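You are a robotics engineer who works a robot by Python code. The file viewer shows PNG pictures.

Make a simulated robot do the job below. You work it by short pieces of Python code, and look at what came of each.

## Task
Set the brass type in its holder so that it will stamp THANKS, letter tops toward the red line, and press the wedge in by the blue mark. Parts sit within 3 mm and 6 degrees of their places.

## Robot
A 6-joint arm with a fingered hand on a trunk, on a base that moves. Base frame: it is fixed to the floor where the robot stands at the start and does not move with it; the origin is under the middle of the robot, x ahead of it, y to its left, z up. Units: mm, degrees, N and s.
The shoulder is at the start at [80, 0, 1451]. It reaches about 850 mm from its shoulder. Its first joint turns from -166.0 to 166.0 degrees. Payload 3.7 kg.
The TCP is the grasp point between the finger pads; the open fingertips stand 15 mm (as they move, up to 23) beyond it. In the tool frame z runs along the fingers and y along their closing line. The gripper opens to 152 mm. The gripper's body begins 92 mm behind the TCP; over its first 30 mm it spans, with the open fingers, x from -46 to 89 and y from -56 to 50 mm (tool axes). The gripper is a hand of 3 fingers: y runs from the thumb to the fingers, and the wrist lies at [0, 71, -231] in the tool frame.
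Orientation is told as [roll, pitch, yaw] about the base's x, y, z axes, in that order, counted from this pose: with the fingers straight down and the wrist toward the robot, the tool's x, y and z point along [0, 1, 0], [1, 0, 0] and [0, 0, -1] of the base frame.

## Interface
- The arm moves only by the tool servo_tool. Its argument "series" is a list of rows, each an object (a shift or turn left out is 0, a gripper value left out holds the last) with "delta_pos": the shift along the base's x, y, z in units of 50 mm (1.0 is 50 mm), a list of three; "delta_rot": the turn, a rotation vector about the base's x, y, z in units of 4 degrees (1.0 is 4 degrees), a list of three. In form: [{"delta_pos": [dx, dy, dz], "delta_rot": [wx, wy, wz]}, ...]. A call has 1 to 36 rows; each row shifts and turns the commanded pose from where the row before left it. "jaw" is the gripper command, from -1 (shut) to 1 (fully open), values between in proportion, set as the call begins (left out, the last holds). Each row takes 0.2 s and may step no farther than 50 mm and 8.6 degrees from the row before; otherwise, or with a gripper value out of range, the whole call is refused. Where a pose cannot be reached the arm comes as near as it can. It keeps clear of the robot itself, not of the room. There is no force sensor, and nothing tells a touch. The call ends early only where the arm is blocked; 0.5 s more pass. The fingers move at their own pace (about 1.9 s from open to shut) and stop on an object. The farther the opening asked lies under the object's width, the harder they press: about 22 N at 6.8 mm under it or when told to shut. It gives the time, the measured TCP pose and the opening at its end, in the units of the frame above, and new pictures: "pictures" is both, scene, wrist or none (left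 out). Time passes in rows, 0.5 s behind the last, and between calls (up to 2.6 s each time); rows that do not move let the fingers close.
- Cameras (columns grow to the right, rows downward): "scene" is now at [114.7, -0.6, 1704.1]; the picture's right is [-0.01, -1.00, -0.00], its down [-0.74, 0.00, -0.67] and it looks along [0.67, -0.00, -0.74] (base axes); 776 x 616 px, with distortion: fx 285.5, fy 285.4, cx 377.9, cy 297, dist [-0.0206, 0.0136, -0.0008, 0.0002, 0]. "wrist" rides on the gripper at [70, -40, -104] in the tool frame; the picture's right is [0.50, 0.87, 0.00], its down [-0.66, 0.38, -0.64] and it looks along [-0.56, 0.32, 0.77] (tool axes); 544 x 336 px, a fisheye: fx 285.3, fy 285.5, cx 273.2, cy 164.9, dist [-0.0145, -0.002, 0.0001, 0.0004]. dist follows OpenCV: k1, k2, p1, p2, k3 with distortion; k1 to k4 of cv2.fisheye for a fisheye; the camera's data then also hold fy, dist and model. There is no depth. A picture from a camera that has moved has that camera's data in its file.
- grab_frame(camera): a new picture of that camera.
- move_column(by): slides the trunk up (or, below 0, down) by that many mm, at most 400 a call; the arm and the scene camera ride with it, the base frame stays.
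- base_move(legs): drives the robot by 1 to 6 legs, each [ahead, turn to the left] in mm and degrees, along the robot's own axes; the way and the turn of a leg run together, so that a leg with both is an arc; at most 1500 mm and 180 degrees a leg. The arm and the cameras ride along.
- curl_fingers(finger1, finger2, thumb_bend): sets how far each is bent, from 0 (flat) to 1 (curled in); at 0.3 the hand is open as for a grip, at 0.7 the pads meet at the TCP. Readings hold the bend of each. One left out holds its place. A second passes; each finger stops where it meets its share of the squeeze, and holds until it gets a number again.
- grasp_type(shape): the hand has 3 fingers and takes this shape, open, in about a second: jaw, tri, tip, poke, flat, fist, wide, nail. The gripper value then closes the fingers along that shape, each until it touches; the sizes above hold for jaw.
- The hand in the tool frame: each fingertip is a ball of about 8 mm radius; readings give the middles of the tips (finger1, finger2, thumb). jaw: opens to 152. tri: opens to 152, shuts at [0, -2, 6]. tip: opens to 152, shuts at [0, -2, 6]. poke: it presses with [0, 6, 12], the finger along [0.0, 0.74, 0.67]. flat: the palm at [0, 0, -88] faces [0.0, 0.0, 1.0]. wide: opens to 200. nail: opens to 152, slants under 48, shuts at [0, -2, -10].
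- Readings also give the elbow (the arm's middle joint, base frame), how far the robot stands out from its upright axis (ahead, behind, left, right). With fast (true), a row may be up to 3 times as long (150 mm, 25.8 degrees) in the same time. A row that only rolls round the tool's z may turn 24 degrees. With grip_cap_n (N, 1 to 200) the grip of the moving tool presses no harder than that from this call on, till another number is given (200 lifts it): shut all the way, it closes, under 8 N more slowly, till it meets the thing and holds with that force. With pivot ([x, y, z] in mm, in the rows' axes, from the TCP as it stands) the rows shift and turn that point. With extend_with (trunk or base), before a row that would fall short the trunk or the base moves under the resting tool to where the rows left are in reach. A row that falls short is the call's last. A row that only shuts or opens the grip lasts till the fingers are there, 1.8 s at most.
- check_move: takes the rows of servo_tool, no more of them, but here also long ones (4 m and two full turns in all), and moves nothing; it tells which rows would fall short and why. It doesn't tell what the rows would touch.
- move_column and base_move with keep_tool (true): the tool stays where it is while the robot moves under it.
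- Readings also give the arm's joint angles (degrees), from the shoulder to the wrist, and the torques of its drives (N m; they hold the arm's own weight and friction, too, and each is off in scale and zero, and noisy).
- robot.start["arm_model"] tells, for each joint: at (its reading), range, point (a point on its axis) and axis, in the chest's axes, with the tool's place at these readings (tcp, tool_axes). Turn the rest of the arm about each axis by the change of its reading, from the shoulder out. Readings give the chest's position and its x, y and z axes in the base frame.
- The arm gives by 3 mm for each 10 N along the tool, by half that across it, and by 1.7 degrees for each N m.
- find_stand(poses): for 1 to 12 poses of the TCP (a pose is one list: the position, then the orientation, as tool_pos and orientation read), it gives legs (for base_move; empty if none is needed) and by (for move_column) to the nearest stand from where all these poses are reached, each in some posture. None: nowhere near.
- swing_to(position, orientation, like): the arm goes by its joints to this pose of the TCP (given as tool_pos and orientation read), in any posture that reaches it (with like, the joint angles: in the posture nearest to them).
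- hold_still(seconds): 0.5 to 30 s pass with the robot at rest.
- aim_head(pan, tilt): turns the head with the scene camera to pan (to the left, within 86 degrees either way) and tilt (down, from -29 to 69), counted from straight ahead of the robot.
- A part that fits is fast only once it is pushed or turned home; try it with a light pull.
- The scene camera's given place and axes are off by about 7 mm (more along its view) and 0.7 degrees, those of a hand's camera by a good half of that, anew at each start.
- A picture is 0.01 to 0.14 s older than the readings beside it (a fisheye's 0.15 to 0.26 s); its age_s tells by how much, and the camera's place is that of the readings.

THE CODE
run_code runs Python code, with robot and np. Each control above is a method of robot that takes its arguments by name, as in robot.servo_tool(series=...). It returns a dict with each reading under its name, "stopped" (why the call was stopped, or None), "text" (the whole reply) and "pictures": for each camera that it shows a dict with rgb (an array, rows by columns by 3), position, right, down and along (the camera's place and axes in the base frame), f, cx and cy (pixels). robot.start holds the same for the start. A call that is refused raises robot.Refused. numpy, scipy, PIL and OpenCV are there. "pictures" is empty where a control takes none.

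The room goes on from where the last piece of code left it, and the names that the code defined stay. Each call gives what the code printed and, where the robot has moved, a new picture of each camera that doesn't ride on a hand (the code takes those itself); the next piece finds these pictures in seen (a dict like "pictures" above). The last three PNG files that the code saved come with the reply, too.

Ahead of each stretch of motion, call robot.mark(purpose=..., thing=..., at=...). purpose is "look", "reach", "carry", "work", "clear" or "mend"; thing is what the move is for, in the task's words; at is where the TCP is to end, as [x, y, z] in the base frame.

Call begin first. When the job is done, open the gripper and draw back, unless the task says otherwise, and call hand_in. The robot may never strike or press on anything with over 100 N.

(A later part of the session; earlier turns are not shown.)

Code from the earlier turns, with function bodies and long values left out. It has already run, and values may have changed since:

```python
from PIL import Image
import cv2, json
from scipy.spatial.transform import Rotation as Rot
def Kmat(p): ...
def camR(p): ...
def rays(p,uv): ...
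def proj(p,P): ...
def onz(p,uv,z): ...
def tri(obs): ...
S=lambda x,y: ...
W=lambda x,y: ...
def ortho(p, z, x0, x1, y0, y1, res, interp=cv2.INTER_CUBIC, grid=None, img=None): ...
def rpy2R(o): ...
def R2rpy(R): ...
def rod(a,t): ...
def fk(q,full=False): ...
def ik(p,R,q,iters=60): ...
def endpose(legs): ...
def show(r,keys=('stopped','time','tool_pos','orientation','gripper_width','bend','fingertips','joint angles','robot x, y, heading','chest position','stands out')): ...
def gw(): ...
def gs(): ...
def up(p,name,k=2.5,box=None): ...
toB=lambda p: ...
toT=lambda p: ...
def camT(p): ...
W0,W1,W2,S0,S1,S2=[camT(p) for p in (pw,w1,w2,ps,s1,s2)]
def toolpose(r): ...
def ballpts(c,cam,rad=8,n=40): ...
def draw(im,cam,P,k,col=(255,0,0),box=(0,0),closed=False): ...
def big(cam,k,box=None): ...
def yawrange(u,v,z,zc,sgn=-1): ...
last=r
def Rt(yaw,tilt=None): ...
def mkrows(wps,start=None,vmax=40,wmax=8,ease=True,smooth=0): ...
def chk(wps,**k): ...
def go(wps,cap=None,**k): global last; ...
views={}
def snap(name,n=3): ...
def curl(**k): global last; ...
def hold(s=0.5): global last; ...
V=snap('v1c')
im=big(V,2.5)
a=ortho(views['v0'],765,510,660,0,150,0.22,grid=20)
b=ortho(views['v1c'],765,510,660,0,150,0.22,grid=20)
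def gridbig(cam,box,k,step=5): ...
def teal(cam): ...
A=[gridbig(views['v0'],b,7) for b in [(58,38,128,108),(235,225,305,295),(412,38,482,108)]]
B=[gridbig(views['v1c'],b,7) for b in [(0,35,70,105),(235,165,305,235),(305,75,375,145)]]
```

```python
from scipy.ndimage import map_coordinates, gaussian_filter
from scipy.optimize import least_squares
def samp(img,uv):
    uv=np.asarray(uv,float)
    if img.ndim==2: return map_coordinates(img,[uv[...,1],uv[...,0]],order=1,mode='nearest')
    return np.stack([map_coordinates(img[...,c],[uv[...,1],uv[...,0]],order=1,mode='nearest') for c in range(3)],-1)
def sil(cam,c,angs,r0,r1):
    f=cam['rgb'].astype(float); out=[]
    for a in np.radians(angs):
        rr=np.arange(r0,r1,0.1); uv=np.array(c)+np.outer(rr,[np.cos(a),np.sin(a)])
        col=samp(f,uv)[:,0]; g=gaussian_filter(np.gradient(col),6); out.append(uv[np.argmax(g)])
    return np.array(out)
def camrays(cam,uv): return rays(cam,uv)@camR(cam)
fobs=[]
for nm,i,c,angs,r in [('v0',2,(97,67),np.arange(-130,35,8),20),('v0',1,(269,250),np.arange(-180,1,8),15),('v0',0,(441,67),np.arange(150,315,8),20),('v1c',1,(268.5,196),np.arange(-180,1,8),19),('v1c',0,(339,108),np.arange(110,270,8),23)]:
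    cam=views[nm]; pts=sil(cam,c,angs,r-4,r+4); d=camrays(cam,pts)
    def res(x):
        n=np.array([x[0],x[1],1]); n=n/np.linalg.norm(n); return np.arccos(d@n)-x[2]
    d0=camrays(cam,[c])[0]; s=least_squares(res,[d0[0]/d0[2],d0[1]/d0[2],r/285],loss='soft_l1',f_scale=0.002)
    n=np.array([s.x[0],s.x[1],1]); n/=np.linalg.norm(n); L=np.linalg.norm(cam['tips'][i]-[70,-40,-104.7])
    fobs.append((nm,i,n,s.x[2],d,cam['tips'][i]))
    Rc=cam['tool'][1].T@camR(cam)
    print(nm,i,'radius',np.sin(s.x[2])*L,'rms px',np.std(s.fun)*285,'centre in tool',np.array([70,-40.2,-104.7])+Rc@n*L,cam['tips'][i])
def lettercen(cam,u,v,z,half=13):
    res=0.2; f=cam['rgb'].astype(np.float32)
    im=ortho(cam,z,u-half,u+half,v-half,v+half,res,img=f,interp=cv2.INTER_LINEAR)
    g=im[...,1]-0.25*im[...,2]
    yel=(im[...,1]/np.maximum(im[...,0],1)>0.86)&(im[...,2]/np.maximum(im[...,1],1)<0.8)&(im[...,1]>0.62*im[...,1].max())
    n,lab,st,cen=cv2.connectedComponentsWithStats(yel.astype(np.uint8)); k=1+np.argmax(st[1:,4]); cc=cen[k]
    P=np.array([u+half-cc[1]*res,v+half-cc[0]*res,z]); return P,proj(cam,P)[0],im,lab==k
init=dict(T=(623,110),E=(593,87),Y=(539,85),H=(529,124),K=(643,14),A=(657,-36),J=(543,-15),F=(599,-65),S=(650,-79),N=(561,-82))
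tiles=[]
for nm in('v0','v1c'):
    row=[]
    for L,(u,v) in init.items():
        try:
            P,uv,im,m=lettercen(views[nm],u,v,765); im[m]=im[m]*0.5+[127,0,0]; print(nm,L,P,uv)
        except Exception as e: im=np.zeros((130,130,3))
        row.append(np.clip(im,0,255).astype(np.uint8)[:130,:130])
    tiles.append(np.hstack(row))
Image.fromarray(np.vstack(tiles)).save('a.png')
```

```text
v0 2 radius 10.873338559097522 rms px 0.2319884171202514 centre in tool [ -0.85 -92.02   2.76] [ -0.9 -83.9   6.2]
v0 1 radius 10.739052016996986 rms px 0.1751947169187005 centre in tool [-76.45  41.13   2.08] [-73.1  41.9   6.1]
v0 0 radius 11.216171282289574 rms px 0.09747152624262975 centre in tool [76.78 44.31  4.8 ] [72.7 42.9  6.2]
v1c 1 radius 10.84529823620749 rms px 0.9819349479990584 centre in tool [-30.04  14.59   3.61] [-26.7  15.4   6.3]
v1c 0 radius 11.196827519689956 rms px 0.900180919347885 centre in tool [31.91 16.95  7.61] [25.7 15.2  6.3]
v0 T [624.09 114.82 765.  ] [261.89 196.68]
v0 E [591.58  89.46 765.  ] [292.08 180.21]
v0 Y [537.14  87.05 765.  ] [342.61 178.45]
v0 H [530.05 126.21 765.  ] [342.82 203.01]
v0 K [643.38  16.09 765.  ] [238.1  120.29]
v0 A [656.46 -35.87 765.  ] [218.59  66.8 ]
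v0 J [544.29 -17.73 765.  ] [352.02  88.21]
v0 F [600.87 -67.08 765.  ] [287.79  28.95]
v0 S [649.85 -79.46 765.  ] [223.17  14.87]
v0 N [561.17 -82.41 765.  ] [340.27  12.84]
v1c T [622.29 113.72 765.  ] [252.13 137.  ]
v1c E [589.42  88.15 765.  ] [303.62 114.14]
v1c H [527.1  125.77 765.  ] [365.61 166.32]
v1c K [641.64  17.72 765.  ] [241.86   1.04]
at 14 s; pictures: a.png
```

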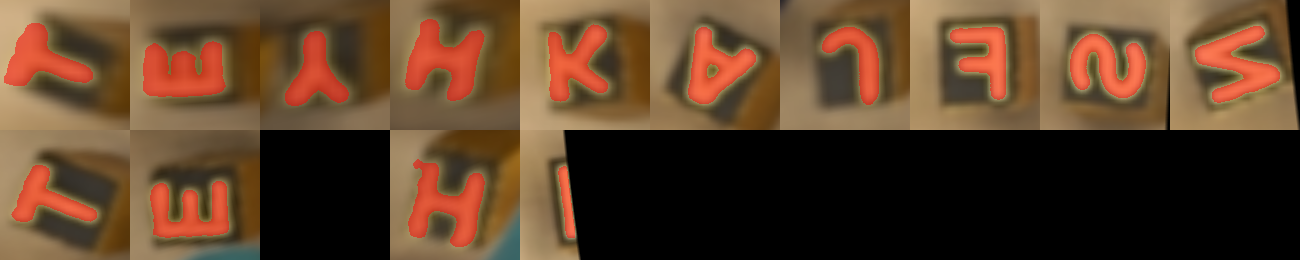

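```python
import time
CS=np.array([0.866,-0.5,0]); PA=np.array([0.5,0.866,0])   # camera side, pinch axis (tool frame)
def Rl(yaw,lean=0):
    R=rpy2R([0,0,yaw]); a=R@PA; c=R@CS
    ax=np.cross([0,0,1],c)       # turning about ax tips 'up' toward the camera side
    return Rot.from_rotvec(np.radians(lean)*ax).as_matrix()@R
PC=9.8*CS+np.array([0,0,6.])
def tcp_for(P,R,pc=None): return np.array(P,float)-R@(PC if pc is None else pc)
def margin(P,yaw,lean,zc,sgn=-1):
    R=Rl(yaw,lean); p=tcp_for(P,R)-[0,0,zc]; az=np.degrees(np.arctan2(P[1],P[0]-80))
    rel=((yaw-az+180)%360)-180
    best=None
    for q4 in (-30*np.sign(rel),0):
        q,e=ik(p,R,[-az,30,60,q4,-80,-rel],60)
        if e<0.5: return q
    return None
picks=dict(T=((622,110),40),H=((528,124),137),A=((657,-36),123),N=((561,-82),80),K=((643,14),152),S=((650,-79),57),W=((549,17),85),W2=((549,17),175),hT=((366,226),150),hS=((366,305),150),hA=((366,258),-30),hK=((366,289),-30))
for zc in (1155,1200,1240,1280,1320,1360):
  for lean in (0,10,20,30):
    out=[]
    for n,((u,v),yaw) in picks.items():
        qs=[margin([u,v,z],yaw,lean,zc) for z in (758,800)]
        out.append('%s:%s'%(n,'--------' if any(q is None for q in qs) else '%3d/%4d'%(min(q[2] for q in qs),min(q[4] for q in qs))))
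    print(zc,'%2d'%lean,' '.join(out))
```

```text
1155  0 T:-------- H: 93/-108 A: 55/ -89 N:-------- K: 73/ -86 S:-------- W:-------- W2:-------- hT:-------- hS:-------- hA:-------- hK:--------
1155 10 T:-------- H:100/-108 A: 65/ -90 N:-------- K: 74/ -87 S: 33/-111 W:-------- W2:101/ -99 hT:-------- hS:-------- hA:-------- hK:--------
1155 20 T:-------- H:105/-106 A: 71/ -89 N: 97/-114 K: 73/ -87 S: 60/-113 W:-------- W2: 95/-100 hT:-------- hS:-------- hA:-------- hK:--------
1155 30 T:-------- H:109/-103 A: 75/ -87 N:105/-110 K: 69/ -85 S: 75/-110 W:109/-114 W2: 88/-100 hT:132/-114 hS:121/-112 hA:-------- hK:--------
1200  0 T:-------- H: 88/-102 A: 47/ -83 N: 67/-113 K: 66/ -79 S:-------- W:-------- W2:-------- hT:-------- hS:-------- hA:-------- hK:--------
1200 10 T:-------- H: 95/-101 A: 58/ -83 N: 81/-111 K: 68/ -80 S:-------- W:-------- W2: 96/ -91 hT:117/-113 hS:103/-113 hA:-------- hK:--------
1200 20 T:-------- H:100/ -98 A: 65/ -82 N: 92/-108 K: 66/ -79 S: 52/-107 W: 95/-113 W2: 90/ -93 hT:122/-109 hS:111/-109 hA:-------- hK:--------
1200 30 T:-------- H:103/ -94 A: 69/ -79 N:100/-102 K: 62/ -78 S: 68/-104 W:104/-107 W2: 82/ -93 hT:125/-103 hS:116/-103 hA:-------- hK:--------
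1240  0 T:-------- H: 82/ -96 A: 34/ -76 N: 59/-108 K: 59/ -72 S:-------- W: 63/-113 W2: 94/ -81 hT:104/-110 hS: 88/-109 hA:-------- hK:--------
1240 10 T:-------- H: 90/ -94 A: 50/ -76 N: 75/-106 K: 60/ -73 S:-------- W: 78/-111 W2:-------- hT:111/-106 hS: 98/-106 hA:-------- hK:--------
1240 20 T:-------- H: 95/ -91 A: 58/ -75 N: 86/-102 K: 59/ -72 S: 42/-100 W: 90/-107 W2:-------- hT:116/-101 hS:105/-101 hA:-------- hK:--------
1240 30 T:-------- H: 97/ -86 A: 61/ -72 N: 94/ -95 K: 54/ -70 S: 61/ -98 W: 98/-100 W2:-------- hT:119/ -94 hS:110/ -94 hA:-------- hK:--------
1280  0 T:-------- H: 75/ -90 A:-------- N: 49/-102 K: 48/ -65 S:-------- W: 54/-107 W2: 87/ -73 hT: 97/-103 hS: 81/-104 hA:-------- hK:--------
1280 10 T:-------- H: 83/ -87 A: 36/ -69 N: 67/-100 K: 51/ -65 S:-------- W: 71/-105 W2:-------- hT:105/ -99 hS: 91/-100 hA:-------- hK:--------
1280 20 T:-------- H: 88/ -83 A: 47/ -67 N: 79/ -95 K: 49/ -64 S: 20/ -93 W: 83/-100 W2:-------- hT:110/ -93 hS: 98/ -94 hA:-------- hK:--------
1280 30 T: 27/-107 H: 90/ -78 A: 51/ -64 N: 87/ -88 K: 42/ -62 S: 50/ -91 W: 91/ -93 W2:-------- hT:112/ -85 hS:103/ -86 hA:-------- hK:--------
1320  0 T:-------- H: 65/ -83 A:-------- N: 32/ -94 K: 31/ -56 S:-------- W: 40/-101 W2: 78/ -65 hT: 89/ -97 hS: 73/ -98 hA:-------- hK: 70/-115
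1320 10 T:-------- H: 74/ -80 A:-------- N: 57/ -93 K: 35/ -56 S:-------- W: 61/ -99 W2:-------- hT: 97/ -92 hS: 83/ -93 hA:-------- hK:--------
1320 20 T:-------- H: 80/ -76 A: 29/ -58 N: 70/ -88 K: 32/ -55 S:-------- W: 74/ -93 W2:-------- hT:102/ -85 hS: 90/ -87 hA:-------- hK:--------
1320 30 T:-------- H: 82/ -70 A: 35/ -54 N: 78/ -81 K:-------- S: 34/ -83 W: 82/ -86 W2:-------- hT:104/ -76 hS: 95/ -78 hA:-------- hK: 18/-113
1360  0 T:-------- H: 53/ -76 A:-------- N:-------- K:-------- S:-------- W:-------- W2: 68/ -56 hT: 80/ -91 hS: 62/ -91 hA: 65/-111 hK: 59/-108
1360 10 T:-------- H: 64/ -73 A:-------- N: 42/ -85 K:-------- S:-------- W: 48/ -91 W2:-------- hT: 88/ -84 hS: 74/ -86 hA: 58/-112 hK: 50/-108
1360 20 T:-------- H: 70/ -68 A:-------- N: 59/ -81 K:-------- S:-------- W: 64/ -86 W2:-------- hT: 93/ -77 hS: 81/ -79 hA: 45/-112 hK: 30/-107
1360 30 T:-------- H: 72/ -62 A:-------- N: 68/ -73 K:-------- S:-------- W: 72/ -78 W2:-------- hT: 95/ -68 hS: 86/ -70 hA:-------- hK:--------
at 14 s; pictures: none, as the robot has not moved
```

```python
CP0=np.array([70,-40.1,-104.7])
def orth(R): U,_,Vt=np.linalg.svd(R); return U@Vt
# nominal mount: symmetric about the finger-2 plane, 40.1 deg tilt
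tl=np.radians(40.1); al=-np.sin(tl)*CS+np.cos(tl)*np.array([0,0,1]); rt=PA; CR0=orth(np.array([rt,np.cross(al,rt),al]).T); print(CR0)
FD=[np.array([np.sin(np.radians(a)),np.cos(np.radians(a)),0]) for a in (60,-60,180)]
def fres(x):
    cp=CP0+x[:3]; cr=Rot.from_rotvec(np.radians(x[3:6])).as_matrix()@CR0; rho=x[6]
    out=[x[:3]/2.5,x[3:6]/0.3]
    for nm,i,n,a,d,tip in fobs:
        if nm=='v0': c=FD[i]*(84.2+x[7])+[0,0,6.2-x[8]]
        else: c=FD[i]*(30.3+x[9])+[0,0,6.3-x[10]]
        v=(c-cp)@cr; L=np.linalg.norm(v)
        out.append((np.arccos(d@v/L)-np.arcsin(rho/L))*285/0.8)
    out.append([(np.hypot(x[7],x[8])-np.hypot(x[9],x[10]))/0.3,(np.hypot(x[7],x[8])-3)/2])
    return np.concatenate(out)
s=least_squares(fres,np.r_[np.zeros(6),11,2,2,3,1],loss='soft_l1'); print(s.x, np.sqrt(np.diag(np.linalg.inv(s.jac.T@s.jac))))
xm=s.x; cp=CP0+xm[:3]; cr=Rot.from_rotvec(np.radians(xm[3:6])).as_matrix()@CR0
for nm,i,pts in [('v0',0,[(455.5,79),(479.6,147.6)]),('v0',2,[(81,79),(56.5,144.5)]),('v1c',0,[(369,103),(429,150.5)]),('v1c',2,[(39,78),(24,150)])]:
    nrm=np.cross([0,0,1],FD[i]); nrm*=np.sign(nrm@cp)
    for uv in pts:
        d=cr@camrays(views[nm],[uv])[0]; t=(9.5-cp@nrm)/(d@nrm); P=cp+t*d; print(nm,i,'r,z',P@FD[i],P[2])
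```

```text
[[ 0.5  -0.66 -0.56]
 [ 0.87  0.38  0.32]
 [ 0.   -0.64  0.76]]
[ 0.25  2.82  0.39 -0.01 -0.51 -0.1  10.82  3.61  5.81  6.7   1.59] [1.61 1.09 1.94 0.22 0.18 0.09 0.27 2.   0.77 0.85 0.86]
v0 0 r,z 82.09638100106756 -22.39256096092251
v0 0 r,z 71.04542464560119 -55.24280869182174
v0 2 r,z 82.32707171205418 -22.11479204975005
v0 2 r,z 70.88743019630613 -54.24550741033033
v1c 0 r,z 48.904623636369266 -14.560988412903555
v1c 0 r,z 57.88519875340986 -48.523843554575826
v1c 2 r,z 96.18153408490228 -31.48605777199667
v1c 2 r,z 78.30030134786307 -61.158497803419415
at 14 s; pictures: none, as the robot has not moved
```

```python
def Rz(a): a=np.radians(a); return np.array([[np.cos(a),-np.sin(a),0],[np.sin(a),np.cos(a),0],[0,0,1.]])
def rv(v): return Rot.from_rotvec(np.radians(v)).as_matrix()
class Cam:
    def __init__(s,c,pos,R): s.c=c; s.pos=pos; s.R=R
    def proj(s,P):
        c=(np.asarray(P,float).reshape(-1,3)-s.pos)@s.R; k=s.c['dist']
        r=np.hypot(c[:,0],c[:,1]); th=np.arctan2(r,c[:,2]); t2=th*th
        td=th*(1+t2*(k[0]+t2*(k[1]+t2*(k[2]+t2*k[3]))))
        return c[:,:2]*(td/np.maximum(r,1e-9))[:,None]*[s.c['f'],s.c['fy']]+[s.c['cx'],s.c['cy']]
    def d(s):
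        q=dict(s.c); q['position']=s.pos; q['right'],q['down'],q['along']=s.R.T; return q
def toolest(c):
    """tool pose: mean of the tool reading and what the camera's pose implies"""
    Rc=camR(c)@CR0.T; pc=c['position']-Rc@CP0; p,R=c['tool']
    return (p+pc)/2,orth(R+Rc)
def mkcam(c,xm,dv=None):
    if 'te' not in c: c['te']=toolest(c)
    p,R=c['te']
    if dv is not None: p=p+dv[:3]; R=rv(dv[3:])@R
    cam=Cam(c,p+R@(CP0+xm[:3]),R@rv(xm[3:6])@CR0); cam.tp=p; cam.tR=R; return cam
SG=np.array([[sx,sy,sz] for sz in(0,1) for sx,sy in((1,1),(1,-1),(-1,-1),(-1,1))],float)
BE=[(0,1),(1,2),(2,3),(3,0),(4,5),(5,6),(6,7),(7,4),(0,4),(1,5),(2,6),(3,7)]
BF=[(0,1,2,3),(4,5,6,7),(0,1,5,4),(1,2,6,5),(2,3,7,6),(3,0,4,7)]
def boxv(c,R,d,w,h,db=None,wb=None):
    """c = middle of the top face; x = letter top direction; vertices 0-3 top, 4-7 bottom"""
    L=np.where(SG[:,2:]>0,[(db or d)/2,(wb or w)/2,-h],[d/2,w/2,0])*np.c_[SG[:,:2],np.ones(8)]
    return np.array(c)+L@R.T
def facevis(V,pos):
    cen=V.mean(0); out=[]
    for f in BF:
        n=np.cross(V[f[1]]-V[f[0]],V[f[3]]-V[f[0]]); n/=np.linalg.norm(n); m=V[list(f)].mean(0); n*=np.sign(n@(m-cen))
        v=pos-m; out.append(n@v/np.linalg.norm(v))
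    return np.array(out)
def boxedges(V,pos):
    fv=facevis(V,pos); out=[]
    for e in BE:
        c=sorted([fv[i] for i,f in enumerate(BF) if e[0] in f and e[1] in f])
        if c[1]>0.0: out.append((e,c))
    return out
def hidden(P,pos,V,shrink=0.3):
    cen=V.mean(0); t0=np.zeros(len(P)); t1=np.ones(len(P)); D=pos-P
    for f in BF:
        n=np.cross(V[f[1]]-V[f[0]],V[f[3]]-V[f[0]]); n/=np.linalg.norm(n); m=V[list(f)].mean(0); n*=np.sign(n@(m-cen))
        a=(P-m)@n+shrink; b=D@n; t=-a/np.where(np.abs(b)<1e-9,1e-9,b)
        t0=np.where(b<0,np.maximum(t0,t),t0); t1=np.where(b>=0,np.minimum(t1,t),t1)
    return t0<t1
def fmask(c):
    if 'fm' not in c:
        f=gaussian_filter(c['rgb'].astype(float),(0.7,0.7,0)); m=(f[...,1]>f[...,0]*1.18+3)&(f[...,1]>f[...,2]*0.88)
        m=cv2.morphologyEx(m.astype(np.uint8),cv2.MORPH_OPEN,np.ones((3,3),np.uint8)); m=cv2.morphologyEx(m,cv2.MORPH_CLOSE,np.ones((15,15),np.uint8))
        c['fm']=cv2.dilate(m,np.ones((5,5),np.uint8))>0
    return c['fm']
def findedge(c,uv,nr,rng=2.5,thr=4):
    f=c['rgb'].astype(float); ts=np.arange(-rng-1.5,rng+1.51,0.25); tg=np.c_[nr[:,1],-nr[:,0]]
    prof=sum(np.stack([map_coordinates(f[...,k],[(uv[:,1]+o*tg[:,1])[:,None]+ts*nr[:,1:2],(uv[:,0]+o*tg[:,0])[:,None]+ts*nr[:,0:1]],order=1,mode='nearest') for k in range(3)],-1) for o in(-1,0,1))/3
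    g=np.linalg.norm(gaussian_filter(np.gradient(prof,0.25,axis=1),(0,2,0)),axis=2)/np.sqrt(3)
    off=np.full(len(uv),np.nan)
    for i in range(len(uv)):
        gi=g[i]; pk=[j for j in range(1,len(ts)-1) if gi[j]>=gi[j-1] and gi[j]>gi[j+1] and gi[j]>thr and abs(ts[j])<=rng]
        if pk:
            j=max(pk,key=lambda j:np.sqrt(gi[j])*np.exp(-(ts[j]/rng*1.3)**2)); den=gi[j-1]-2*gi[j]+gi[j+1]
            off[i]=ts[j]+0.25*0.5*(gi[j-1]-gi[j+1])/den
    return off
class Model:
    def __init__(s): s.x={}; s.prior={}
    def add(s,k,v,sig,mean=None): s.x[k]=np.atleast_1d(np.array(v,float)); s.prior[k]=(s.x[k].copy() if mean is None else np.atleast_1d(np.array(mean,float)),np.broadcast_to(np.array(sig,float),s.x[k].shape).copy())
M=Model()
M.add('mount',[0.25,2.8,0.4,0,-0.5,-0.1],[2.5,2.5,2.5,.3,.3,.3],np.zeros(6)); M.add('fing',xm[6:],[1,3,3,3,3])
M.add('dims',[18,15.3,27],2); M.add('ztray',763,10)
ty=dict(T=(622.5,109,69),E=(590,86.5,91),Y=(537.5,85,182),H=(528,124,-13),K=(643,13,182),A=(657,-36,153),J=(543,-15,182),F=(599,-65,0),S=(650,-79,87),N=(561,-82,110))
for L,v in ty.items(): M.add('t'+L,v,[10,10,10])
M.add('wedge',[549,17,119,771,18.5,14.5,18.5,11,35],[10,10,10,10,5,5,5,5,10])
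def objverts(o,x,cam,vn):
    if o=='wedge': a=x['wedge']; return boxv([a[0],a[1],a[3]],Rz(a[2]),a[4],a[5],a[3]-(x['ztray'][0]-x['dims'][2]),a[6],a[7])
    if o[0]=='t': a=x[o]; return boxv([a[0],a[1],x['ztray'][0]],Rz(a[2]),*x['dims'])
vobj={}
def addview(vn,objs,sig=(0.5,0.12)):
    M.add('dv_'+vn,np.zeros(6),[sig[0]]*3+[sig[1]]*3); vobj[vn]=list(objs)
def getcam(vn,x=None): x=x or M.x; return mkcam(views[vn],x['mount'],x.get('dv_'+vn))
def edgesof(o,V,cam):
    out=[]
    for e,c in boxedges(V,cam.pos):
        if -0.0<c[0]<0.12 or c[1]<0.12: continue
        out.append(e)
    return out
meas={}
def measure(vn,rng=2.5):
    cam=getcam(vn); c=views[vn]; Vs={o:objverts(o,M.x,cam,vn) for o in vobj[vn]}; out=[]
    for o,V in Vs.items():
        rows=[]
        for e in edgesof(o,V,cam):
            a,b=cam.proj(V[list(e)]); L=np.linalg.norm(b-a)
            if L<7: continue
            n=int(np.clip((L-5)/3,2,14)); t=np.linspace(2.5/L,1-2.5/L,n); P=V[e[0]]+np.outer(t,V[e[1]]-V[e[0]])
            uv=cam.proj(P); tg=cam.proj(P+0.01*(V[e[1]]-V[e[0]]))-uv; tg/=np.linalg.norm(tg,axis=1)[:,None]; nr=np.c_[-tg[:,1],tg[:,0]]
            ok=(uv[:,0]>4)&(uv[:,0]<539)&(uv[:,1]>3)&(uv[:,1]<332)
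            ii=np.clip(uv.round().astype(int),0,[543,335]); ok&=~fmask(c)[ii[:,1],ii[:,0]]
            ok&=~occl(o,e,P,cam,Vs)
            if not ok.any(): continue
            off=findedge(c,uv[ok],nr[ok],rng)
            for tt,u,nn,of in zip(t[ok],uv[ok],nr[ok],off):
                if np.isfinite(of): rows.append([e[0],e[1],tt,*(u+of*nn),*nn])
        if rows: out.append((o,np.array(rows)))
    meas[vn]=out
def occl(o,e,P,cam,Vs):
    h=np.zeros(len(P),bool)
    for o2,V2 in Vs.items():
        if o2!=o and len(V2)==8: h|=hidden(P,cam.pos,V2,-1.5)
    return h
def viewres(vn,x):
    cam=getcam(vn,x); out=[]
    for o,m in meas[vn]:
        V=objverts(o,x,cam,vn); a=V[m[:,0].astype(int)]; b=V[m[:,1].astype(int)]
        out.append(((cam.proj(a+m[:,2:3]*(b-a))-m[:,3:5])*m[:,5:7]).sum(1))
    return np.concatenate(out) if out else np.zeros(0)
extra=[]
def solve(keys,vns,sig=0.5,cov=False):
    sl={};i=0
    for k in keys: sl[k]=slice(i,i+len(M.x[k])); i+=len(M.x[k])
    def unpack(v): x=dict(M.x); x.update({k:v[s_] for k,s_ in sl.items()}); return x
    def rob(r): return np.sign(r)*np.sqrt(np.log1p(r*r))
    def f(v):
        x=unpack(v)
        return np.concatenate([rob(viewres(vn,x)/sig) for vn in vns]+[(x[k]-M.prior[k][0])/M.prior[k][1] for k in keys]+[g(x) for g in extra])
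    s=least_squares(f,np.concatenate([M.x[k] for k in keys]),max_nfev=25,x_scale='jac'); M.x=unpack(s.x)
    if cov:
        sd=np.sqrt(np.diag(np.linalg.pinv(s.jac.T@s.jac)))
        for k in keys: print(k,M.x[k],'+-',sd[sl[k]])
        print('rms',{vn:round(float(np.sqrt(np.mean(np.clip(viewres(vn,M.x),-1.5,1.5)**2))),2) for vn in vns})
def overlay(vn,box=None,k=5,pts=True,objs=None):
    cam=getcam(vn); c=views[vn]; box=box or (0,0,544,336); im=big(c,k,box).copy(); d=cam.d()
    for o in objs or vobj[vn]:
        V=objverts(o,M.x,cam,vn)
        for e in ([e for e,_ in boxedges(V,cam.pos)] if len(V)==8 else edgesof(o,V,cam)): draw(im,d,np.linspace(V[e[0]],V[e[1]],8),k,(255,0,0),np.array(box))
    if pts:
        for o,m in meas.get(vn,[]):
            for u in (m[:,3:5]-box[:2]+.5)*k-.5: cv2.circle(im,(int(round(u[0])),int(round(u[1]))),1,(0,255,255),-1)
    return im
allt=['t'+L for L in ty]+['wedge']
addview('v0',allt); addview('v1c',allt)
Image.fromarray(overlay('v0',(190,0,390,220),5)).save('a.png'); Image.fromarray(overlay('v1c',(220,0,420,190),6)).save('b.png')
```

```text
at 14 s; pictures: a.png, b.png
```

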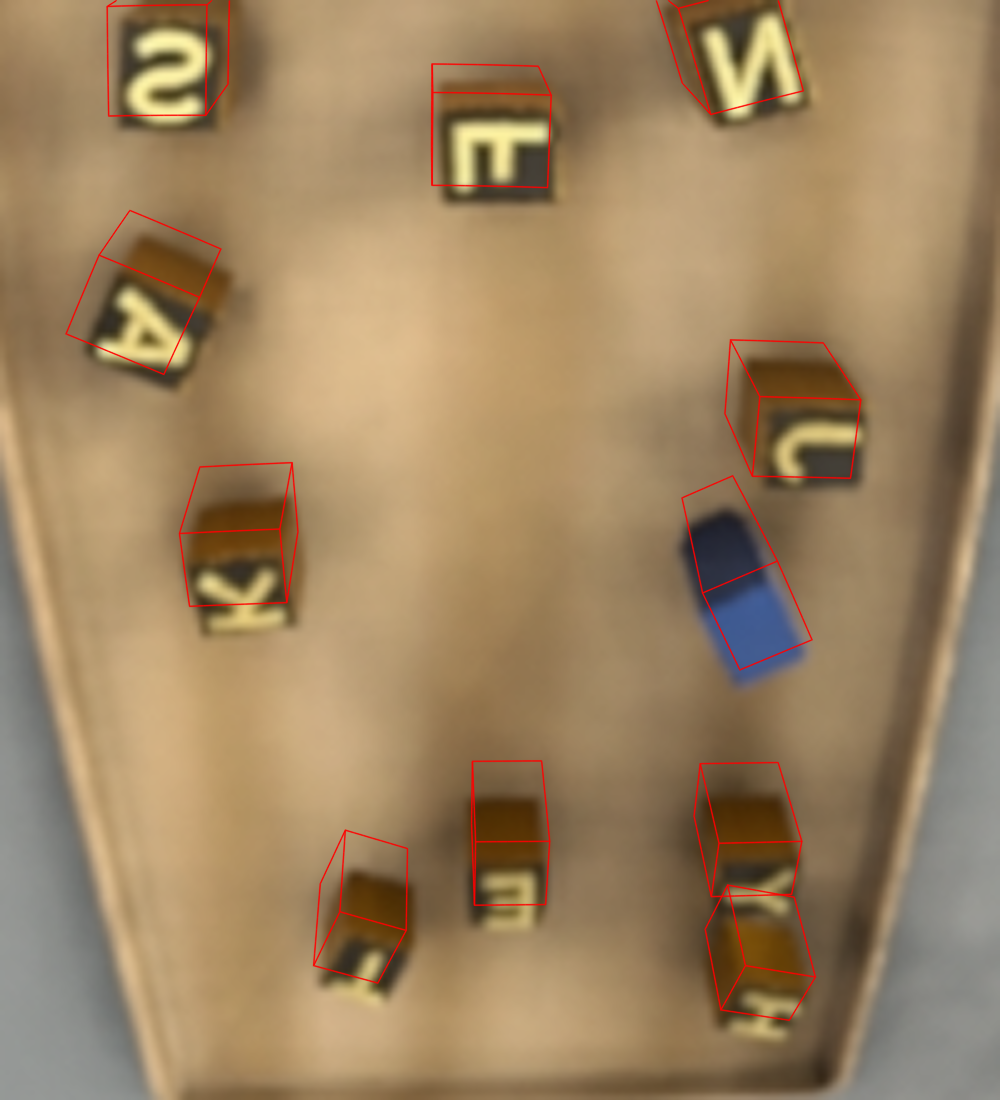

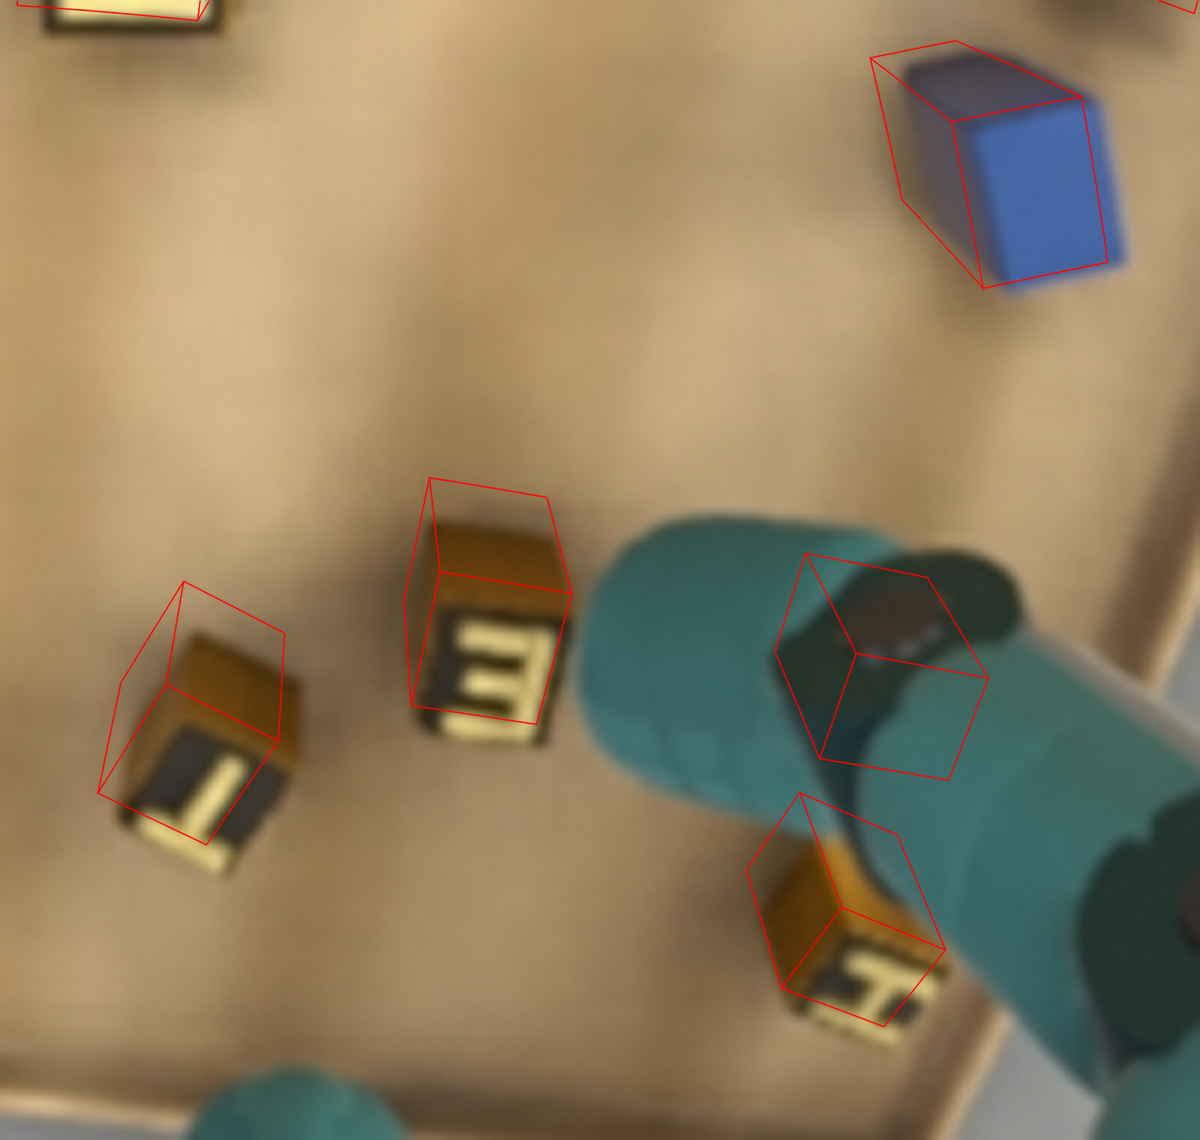

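```python
def px(pts,box,k): return (np.array(pts,float)+.5)/k-.5+np.array(box[:2])
seed={'v0':((190,0),5,{
 'tF':([(443,110),(556,112),(553,203),(443,200)],[(441,82),(553,83)]),
 'tK':([(191,565),(286,560),(295,626),(202,634)],[(203,508),(293,498)]),
 'tJ':([(768,410),(866,411),(859,487),(763,486)],[(746,360),(838,360)]),
 'tA':([(121,276),(213,318),(177,388),(85,349)],[(141,236),(231,273)]),
 'tS':([(122,17),(222,20),(217,130),(118,127)],[]),
 'tN':([(683,20),(811,106),(719,127)],[]),
 'tE':([(476,866),(548,866),(545,926),(474,926)],[(471,799),(540,798)]),
 'tT':([(342,936),(405,955),(322,983)],[(349,871),(411,885)]),
 'tY':([(719,868),(798,866)],[(706,797),(783,795)]),
 'tH':([(741,988),(808,997)],[]),
 'wedge':([(702,612),(769,583),(806,655),(739,686)],[])}),
 'v1c':((220,0),6,{
 'tT':([(185,725),(293,778),(117,822)],[(196,632),(303,685)]),
 'tE':([(446,605),(574,622),(545,746),(420,730)],[(431,521),(552,538)]),
 'tH':([(845,935),(790,1008)],[(763,912)]),
 'tK':([(43,35),(224,34)],[]),
 'wedge':([(972,131),(1097,103),(1128,262),(1003,293)],[(904,70),(997,48)])})}
def seedmeas(vn,box,k,d):
    cam=getcam(vn); out=[]
    for o,(top,bot) in d.items():
        V=objverts(o,M.x,cam,vn); uv=cam.proj(V); rows=[]
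        for pts,idx in((top,[0,1,2,3]),(bot,[4,5,6,7])):
            for u in (px(pts,box,k) if len(pts) else []):
                j=idx[np.argmin(np.linalg.norm(uv[idx]+[1.5,4]-u,axis=1))]
                rows+=[[j,j,0,*u,1,0],[j,j,0,*u,0,1]]
        out.append((o,np.array(rows,float)))
    meas[vn]=out
for vn,(box,k,d) in seed.items(): seedmeas(vn,box,k,d)
def fingterm(x): 
    r=fres(np.r_[x['mount'],x['fing']])[6:]*0.35; return r
extra=[fingterm]
keys=list(M.x)
solve(keys,['v0','v1c'],sig=3); solve(keys,['v0','v1c'],sig=0.7)
for it in range(2):
    for vn in('v0','v1c'): measure(vn,1.5)
    solve(keys,['v0','v1c'],cov=it==1)
Image.fromarray(overlay('v0',(190,0,390,220),5)).save('a.png'); Image.fromarray(overlay('v1c',(220,0,420,190),6)).save('b.png')
```

```text
mount [-0.14  1.85  0.48 -0.31 -0.26 -0.18] +- [1.15 0.75 1.54 0.18 0.16 0.12]
fing [10.87  3.88  5.31  6.56  1.07] +- [0.32 1.38 1.25 0.7  1.29]
dims [17.39 15.23 21.99] +- [0.16 0.14 0.28]
ztray [770.35] +- [1.92]
tT [619.8  108.16  68.73] +- [0.55 1.59 0.83]
tE [589.98  85.8   92.74] +- [0.57 1.49 1.11]
tY [537.95  83.8  180.09] +- [0.79 1.52 2.18]
tH [529.48 121.88 -12.54] +- [0.88 1.67 0.96]
tK [640.    13.96 187.24] +- [0.52 1.3  0.9 ]
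tA [652.2  -35.93 150.72] +- [0.56 1.28 1.29]
tJ [542.39 -16.72 183.1 ] +- [0.7  1.27 1.23]
tF [597.55 -64.71   0.98] +- [0.55 1.27 1.31]
tS [646.2  -78.03  84.39] +- [0.59 1.3  1.6 ]
tN [560.12 -81.25 108.8 ] +- [0.67 1.3  2.04]
wedge [550.8   15.26 120.28 779.99  17.39  13.29  15.88  15.49  35.  ] +- [ 0.68  1.29  0.76  1.88  0.23  0.21  0.49  0.45 10.  ]
dv_v0 [-0.11 -0.14 -0.01 -0.    0.04  0.04] +- [0.41 0.48 0.43 0.11 0.11 0.1 ]
dv_v1c [ 0.14  0.16 -0.03  0.05 -0.01 -0.03] +- [0.41 0.47 0.43 0.11 0.11 0.1 ]
rms {'v0': 0.46, 'v1c': 0.34}
at 14 s; pictures: a.png, b.png
```

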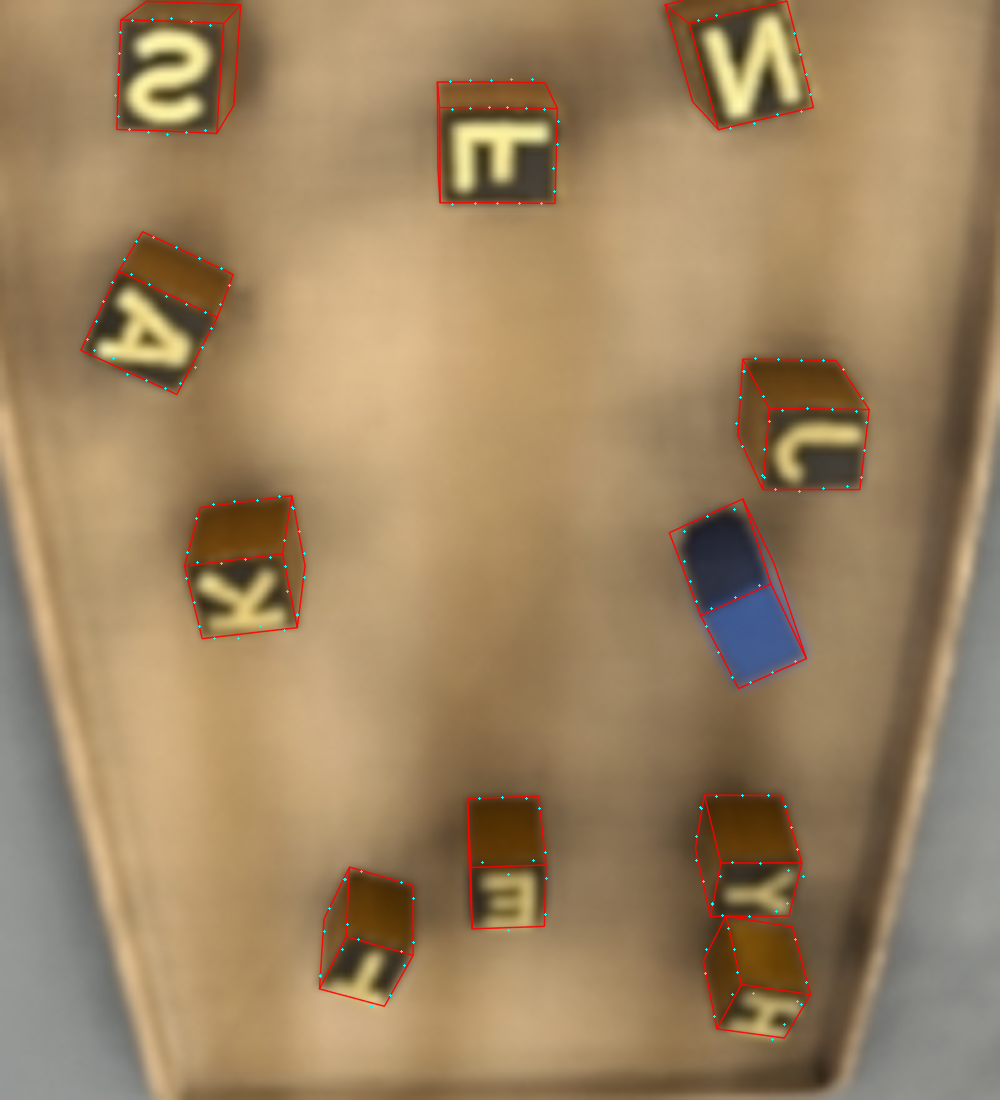

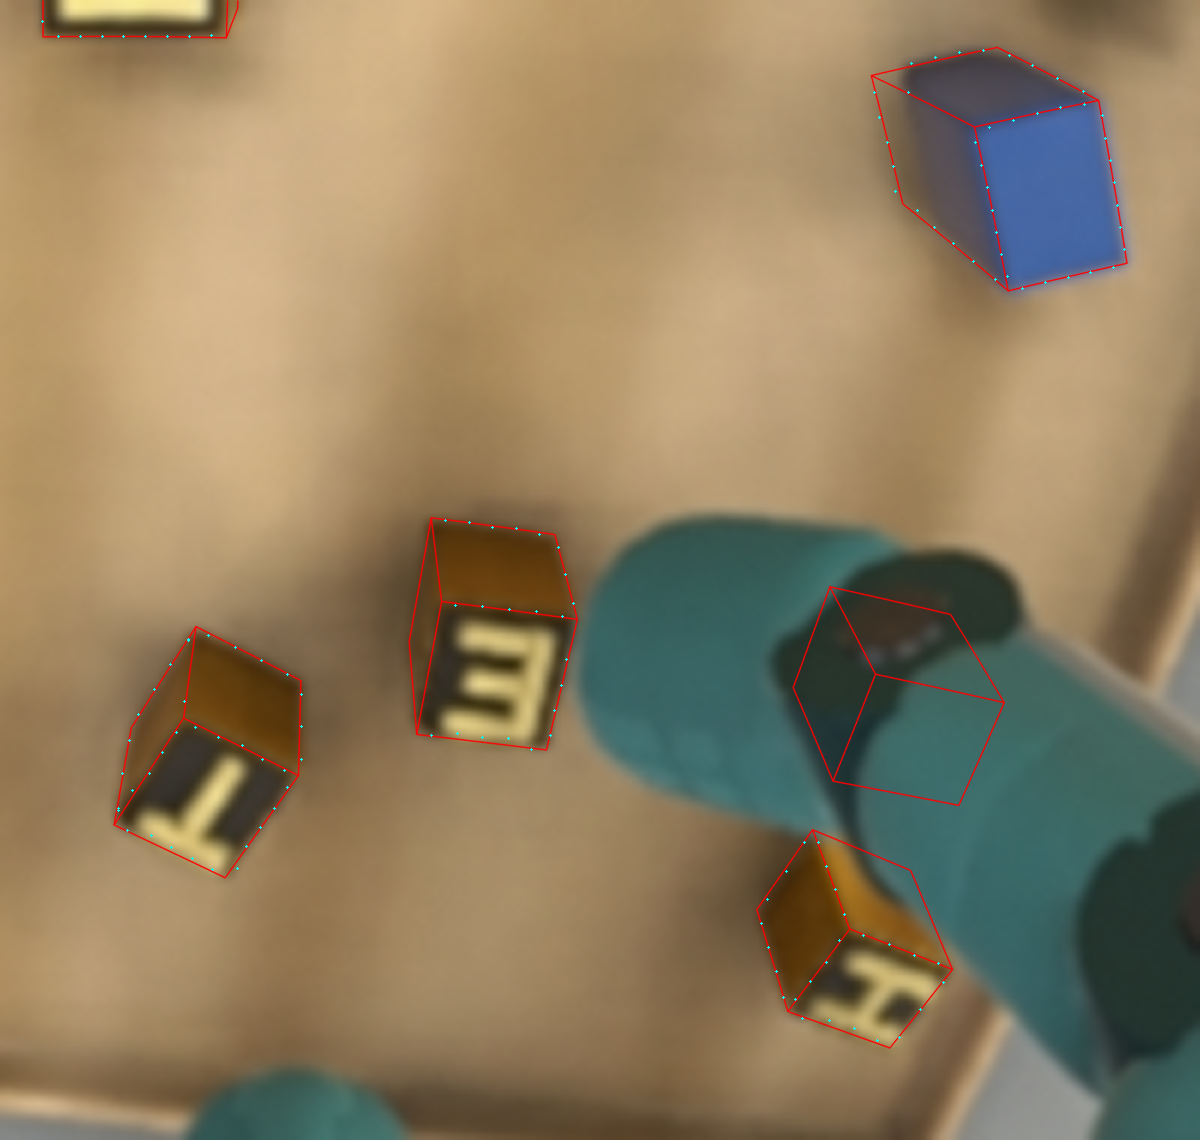

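```python
c0=getcam('v0').d(); c1=getcam('v1c').d()
A=[gridbig(views['v0'],b,10) for b in [(205,200,255,240),(335,195,385,235)]]
B=[gridbig(views['v1c'],b,10) for b in [(170,160,220,200),(345,170,395,210)]]
Image.fromarray(np.vstack([np.hstack(A),np.hstack(B)])).save('a.png')
ims=[]
for z in (752,758):
    a=ortho(c0,z,490,690,90,180,0.3,grid=10); b=ortho(c1,z,490,690,90,180,0.3,grid=10); ims+=[a,b]
Image.fromarray(np.hstack(ims)).save('b.png')
```

```text
at 14 s; pictures: a.png, b.png
```

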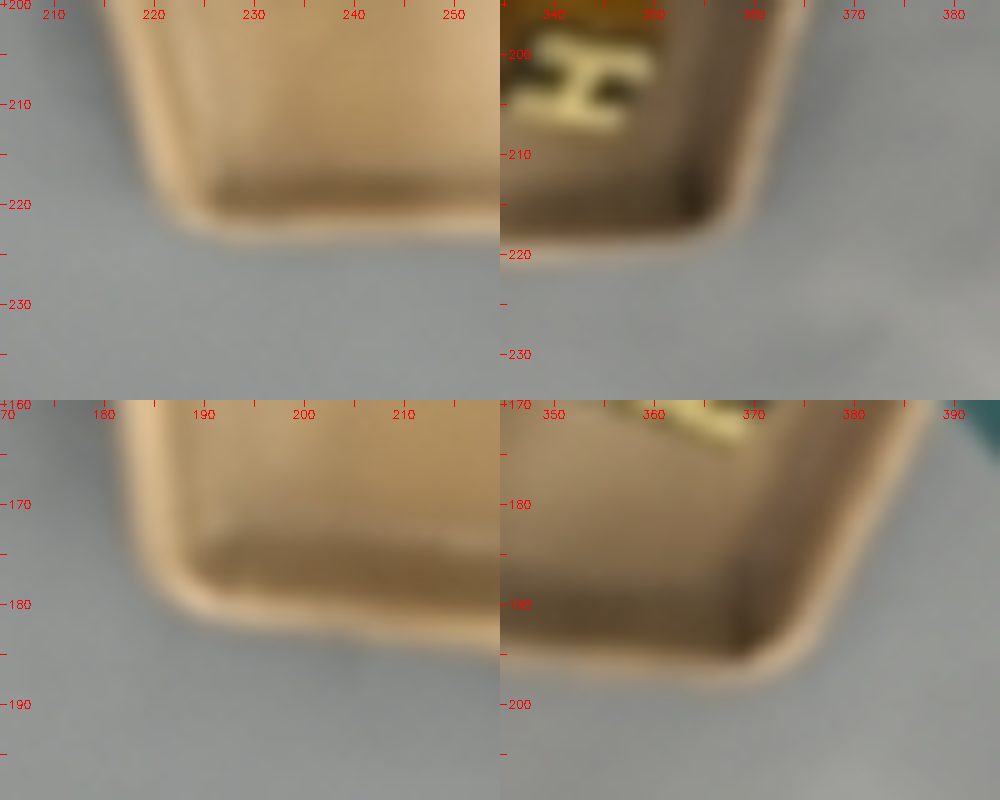

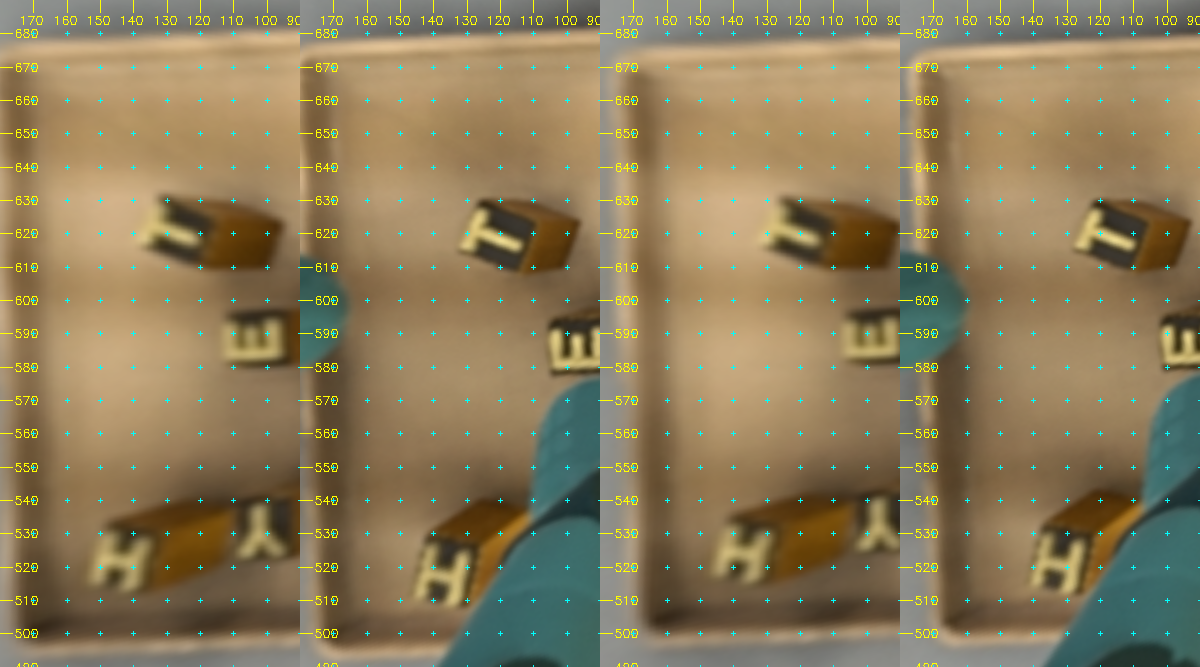

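```python
print(tri([(c0,(222.5,221.5)),(c1,(186.5,180))])); print(tri([(c0,(358,218.5)),(c1,(374,195.5))]))
print('floor edge',onz(c0,[(280,215.5)],748.3),onz(c1,[(300,184)],748.3), onz(c1,[(374,175)],748.3))
# reach windows for the placings that need a high trunk
def feas(P,R,zc,q):
    q,e=ik(np.array(P)-[0,0,zc],R,q,80); return q if e<0.5 else None
for nm,P,yaw,q in [('T',(366,235),30,[-38,45,20,0,-110,0]),('A',(376,258),-30,[-42,30,60,30,-100,80]),('K',(376,289),-30,[-42,30,60,30,-100,80])]:
    for zc in range(1320,1441,20):
        ok=[z for z in range(750,880,5) if feas([P[0],P[1],z],Rt(yaw),zc,q) is not None]
        print(nm,zc,(ok[0],ok[-1]) if ok else None,end=' | ')
    print()
for zc in (1180,1200,1220,1240,1260):
    print(zc,[None if q is None else q.round() for q in (feas([611,111,772],Rt(99),zc,[-10,30,50,-40,-100,-80]),feas([611,111,815],Rt(99),zc,[-10,30,50,-40,-100,-80]),feas([366,250,772],Rt(150),zc,[-40,30,90,-40,-100,-110]),feas([366,250,815],Rt(150),zc,[-40,30,90,-40,-100,-110]))])
```

```text
(array([676.74, 190.54, 744.57]), [array([ 0.27, -0.03]), array([-0.38, -0.01])])
(array([499.15, 163.91, 761.4 ]), [array([-0.26, -0.37]), array([0.3 , 0.54])])
floor edge [[599.09 171.65 748.3 ]] [[569.29 172.3  748.3 ]] [[502.38 149.32 748.3 ]]
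T 1320 None | T 1340 None | T 1360 None | T 1380 (750, 765) | T 1400 (755, 785) | T 1420 (775, 805) | T 1440 (795, 825) | 
A 1320 (750, 790) | A 1340 (750, 810) | A 1360 (750, 830) | A 1380 (750, 850) | A 1400 (750, 870) | A 1420 (755, 875) | A 1440 (775, 875) | 
K 1320 (750, 815) | K 1340 (750, 835) | K 1360 (750, 855) | K 1380 (750, 875) | K 1400 (750, 875) | K 1420 (770, 875) | K 1440 (790, 875) | 
1180 [array([ -19.,   51.,   49.,  -41., -104.,  -89.]), array([ -19.,   52.,   56.,  -42., -110.,  -94.]), array([ -52.,   18.,  111.,  -44., -114., -122.]), None]
1200 [array([ -19.,   51.,   45.,  -40., -101.,  -86.]), array([ -19.,   51.,   53.,  -42., -108.,  -92.]), array([ -52.,   16.,  109.,  -43., -111., -119.]), None]
1220 [array([-19.,  51.,  39., -40., -97., -83.]), array([ -19.,   51.,   50.,  -41., -105.,  -89.]), array([ -52.,   15.,  106.,  -42., -108., -116.]), array([ -52.,   18.,  111.,  -44., -115., -123.])]
1240 [array([-19.,  53.,  32., -39., -92., -79.]), array([ -19.,   51.,   46.,  -40., -101.,  -86.]), array([ -52.,   13.,  103.,  -41., -105., -114.]), array([ -52.,   16.,  109.,  -43., -112., -120.])]
1260 [array([-19.,  59.,  13., -40., -83., -71.]), array([-19.,  51.,  40., -40., -98., -83.]), array([ -52.,   13.,  100.,  -41., -102., -111.]), array([ -52.,   15.,  107.,  -42., -109., -117.])]
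at 14 s; pictures: none, as the robot has not moved
```

```python
PC=9.65*CS+np.array([0,0,6.3])
def bend_for(r): return 0.59+(30.3-r)/186
a=M.x['tH']; yawH=a[2]+150; RH=Rl(yawH,10)
P=[a[0],a[1],M.x['ztray'][0]+16]
wp=[(tcp_for(P,RH)+[15,-8,20],Rl(yawH+3,8)),(tcp_for(P,RH),RH,25)]
chk(wp)
robot.mark(purpose='reach',thing='type H',at=toB(tcp_for([a[0],a[1],766],RH)).tolist())
curl(finger1=bend_for(24.5),finger2=0.1,thumb_bend=bend_for(24.5))
go(wp); hold(1.0)
V=snap('h1'); addview('h1',allt)
Image.fromarray(overlay('h1',None,2.5)).save('a.png')
```

```text
5 rows: every row is in reach
fingertips at the last pose, as now bent (base frame): [[782.0, -177.0, 788.0], [829.0, -156.0, 796.0], [857.0, -282.0, 795.0]]
t 15.7 None bend [0.62, 0.29, 0.62] tips [[20.6, 11.8, 6.2], [-75.2, 42.5, 1.7], [0.1, -26.8, 8.3]] w 29.4 at [614.45  72.96 832.6 ] [ -0.3   0.2 159.9]
t 17.3 at [531.45 134.1  795.6 ] [ -8.5  -5.3 137.8] err [0.14 4.01 1.37] [ 0.08  0.36 -0.02] q [-19.7, 30.0, 0.0, 103.0, -28.1, -106.6, -129.1]
t 18.3 bend [0.62, 0.1, 0.62] tips [[20.6, 11.8, 6.2], [-93.3, 53.3, -6.7], [-0.5, -23.8, 5.5]] at [531.33 133.62 795.5 ] [ -8.5  -5.3 137.8]
at 18 s; pictures: scene, a.png
```

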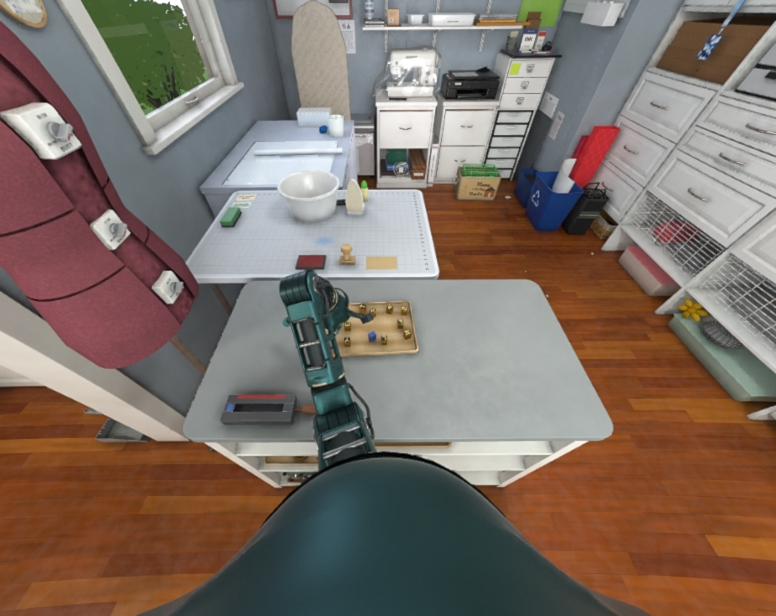

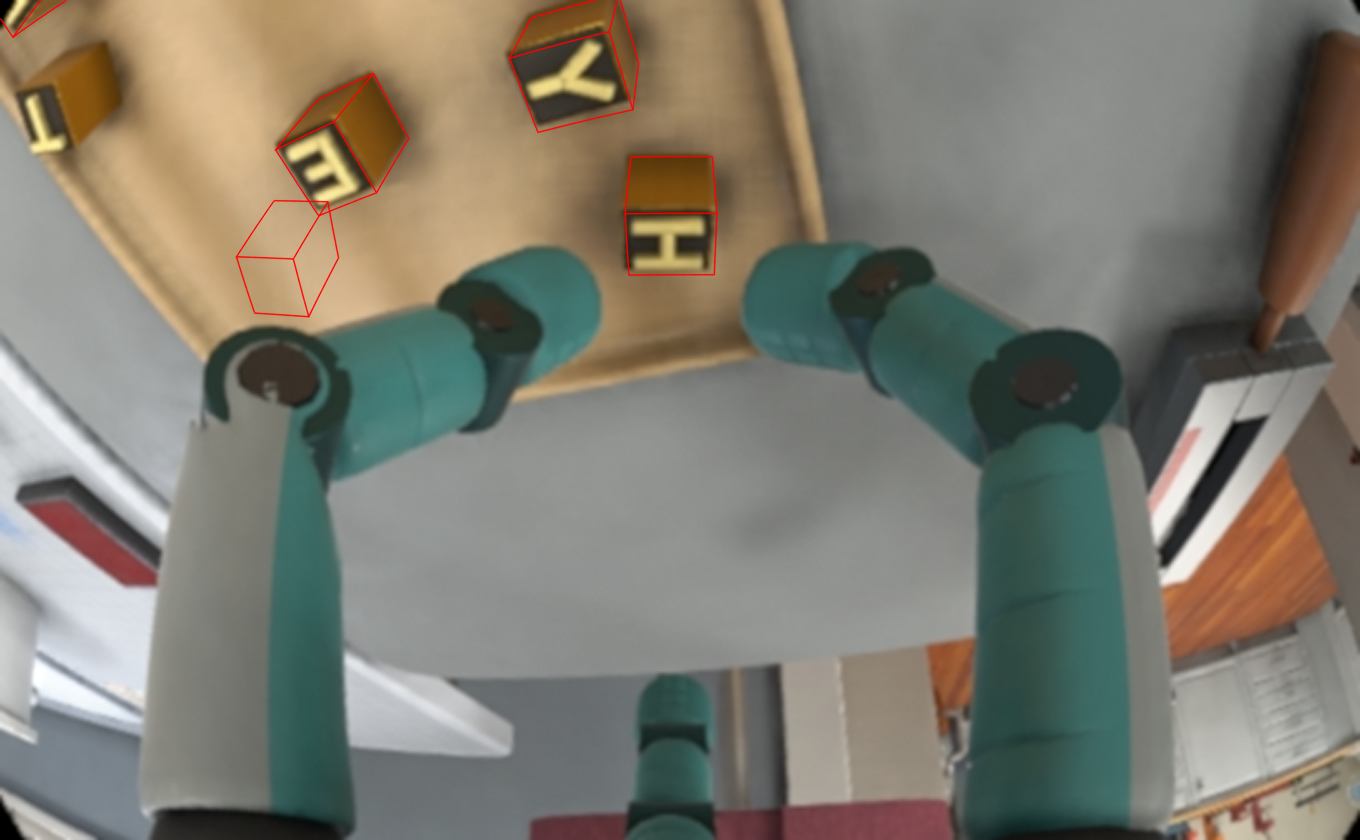

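```python
c=getcam('h1').d()
Image.fromarray(gridbig(views['h1'],(0,0,180,140),7)).save('a.png')
S3=camT(gs())
im1=big(S1,10,(320,345,420,410)); im2=big(S2,10,(310,295,430,360)); im3=big(S3,10,(310,295,430,360))
Image.fromarray(np.vstack([im2,im3])).save('b.png')
Image.fromarray(ortho(c,770,500,700,20,180,0.2,grid=10)).save('c.png')
```

```text
at 18 s; pictures: a.png, b.png, c.png
```

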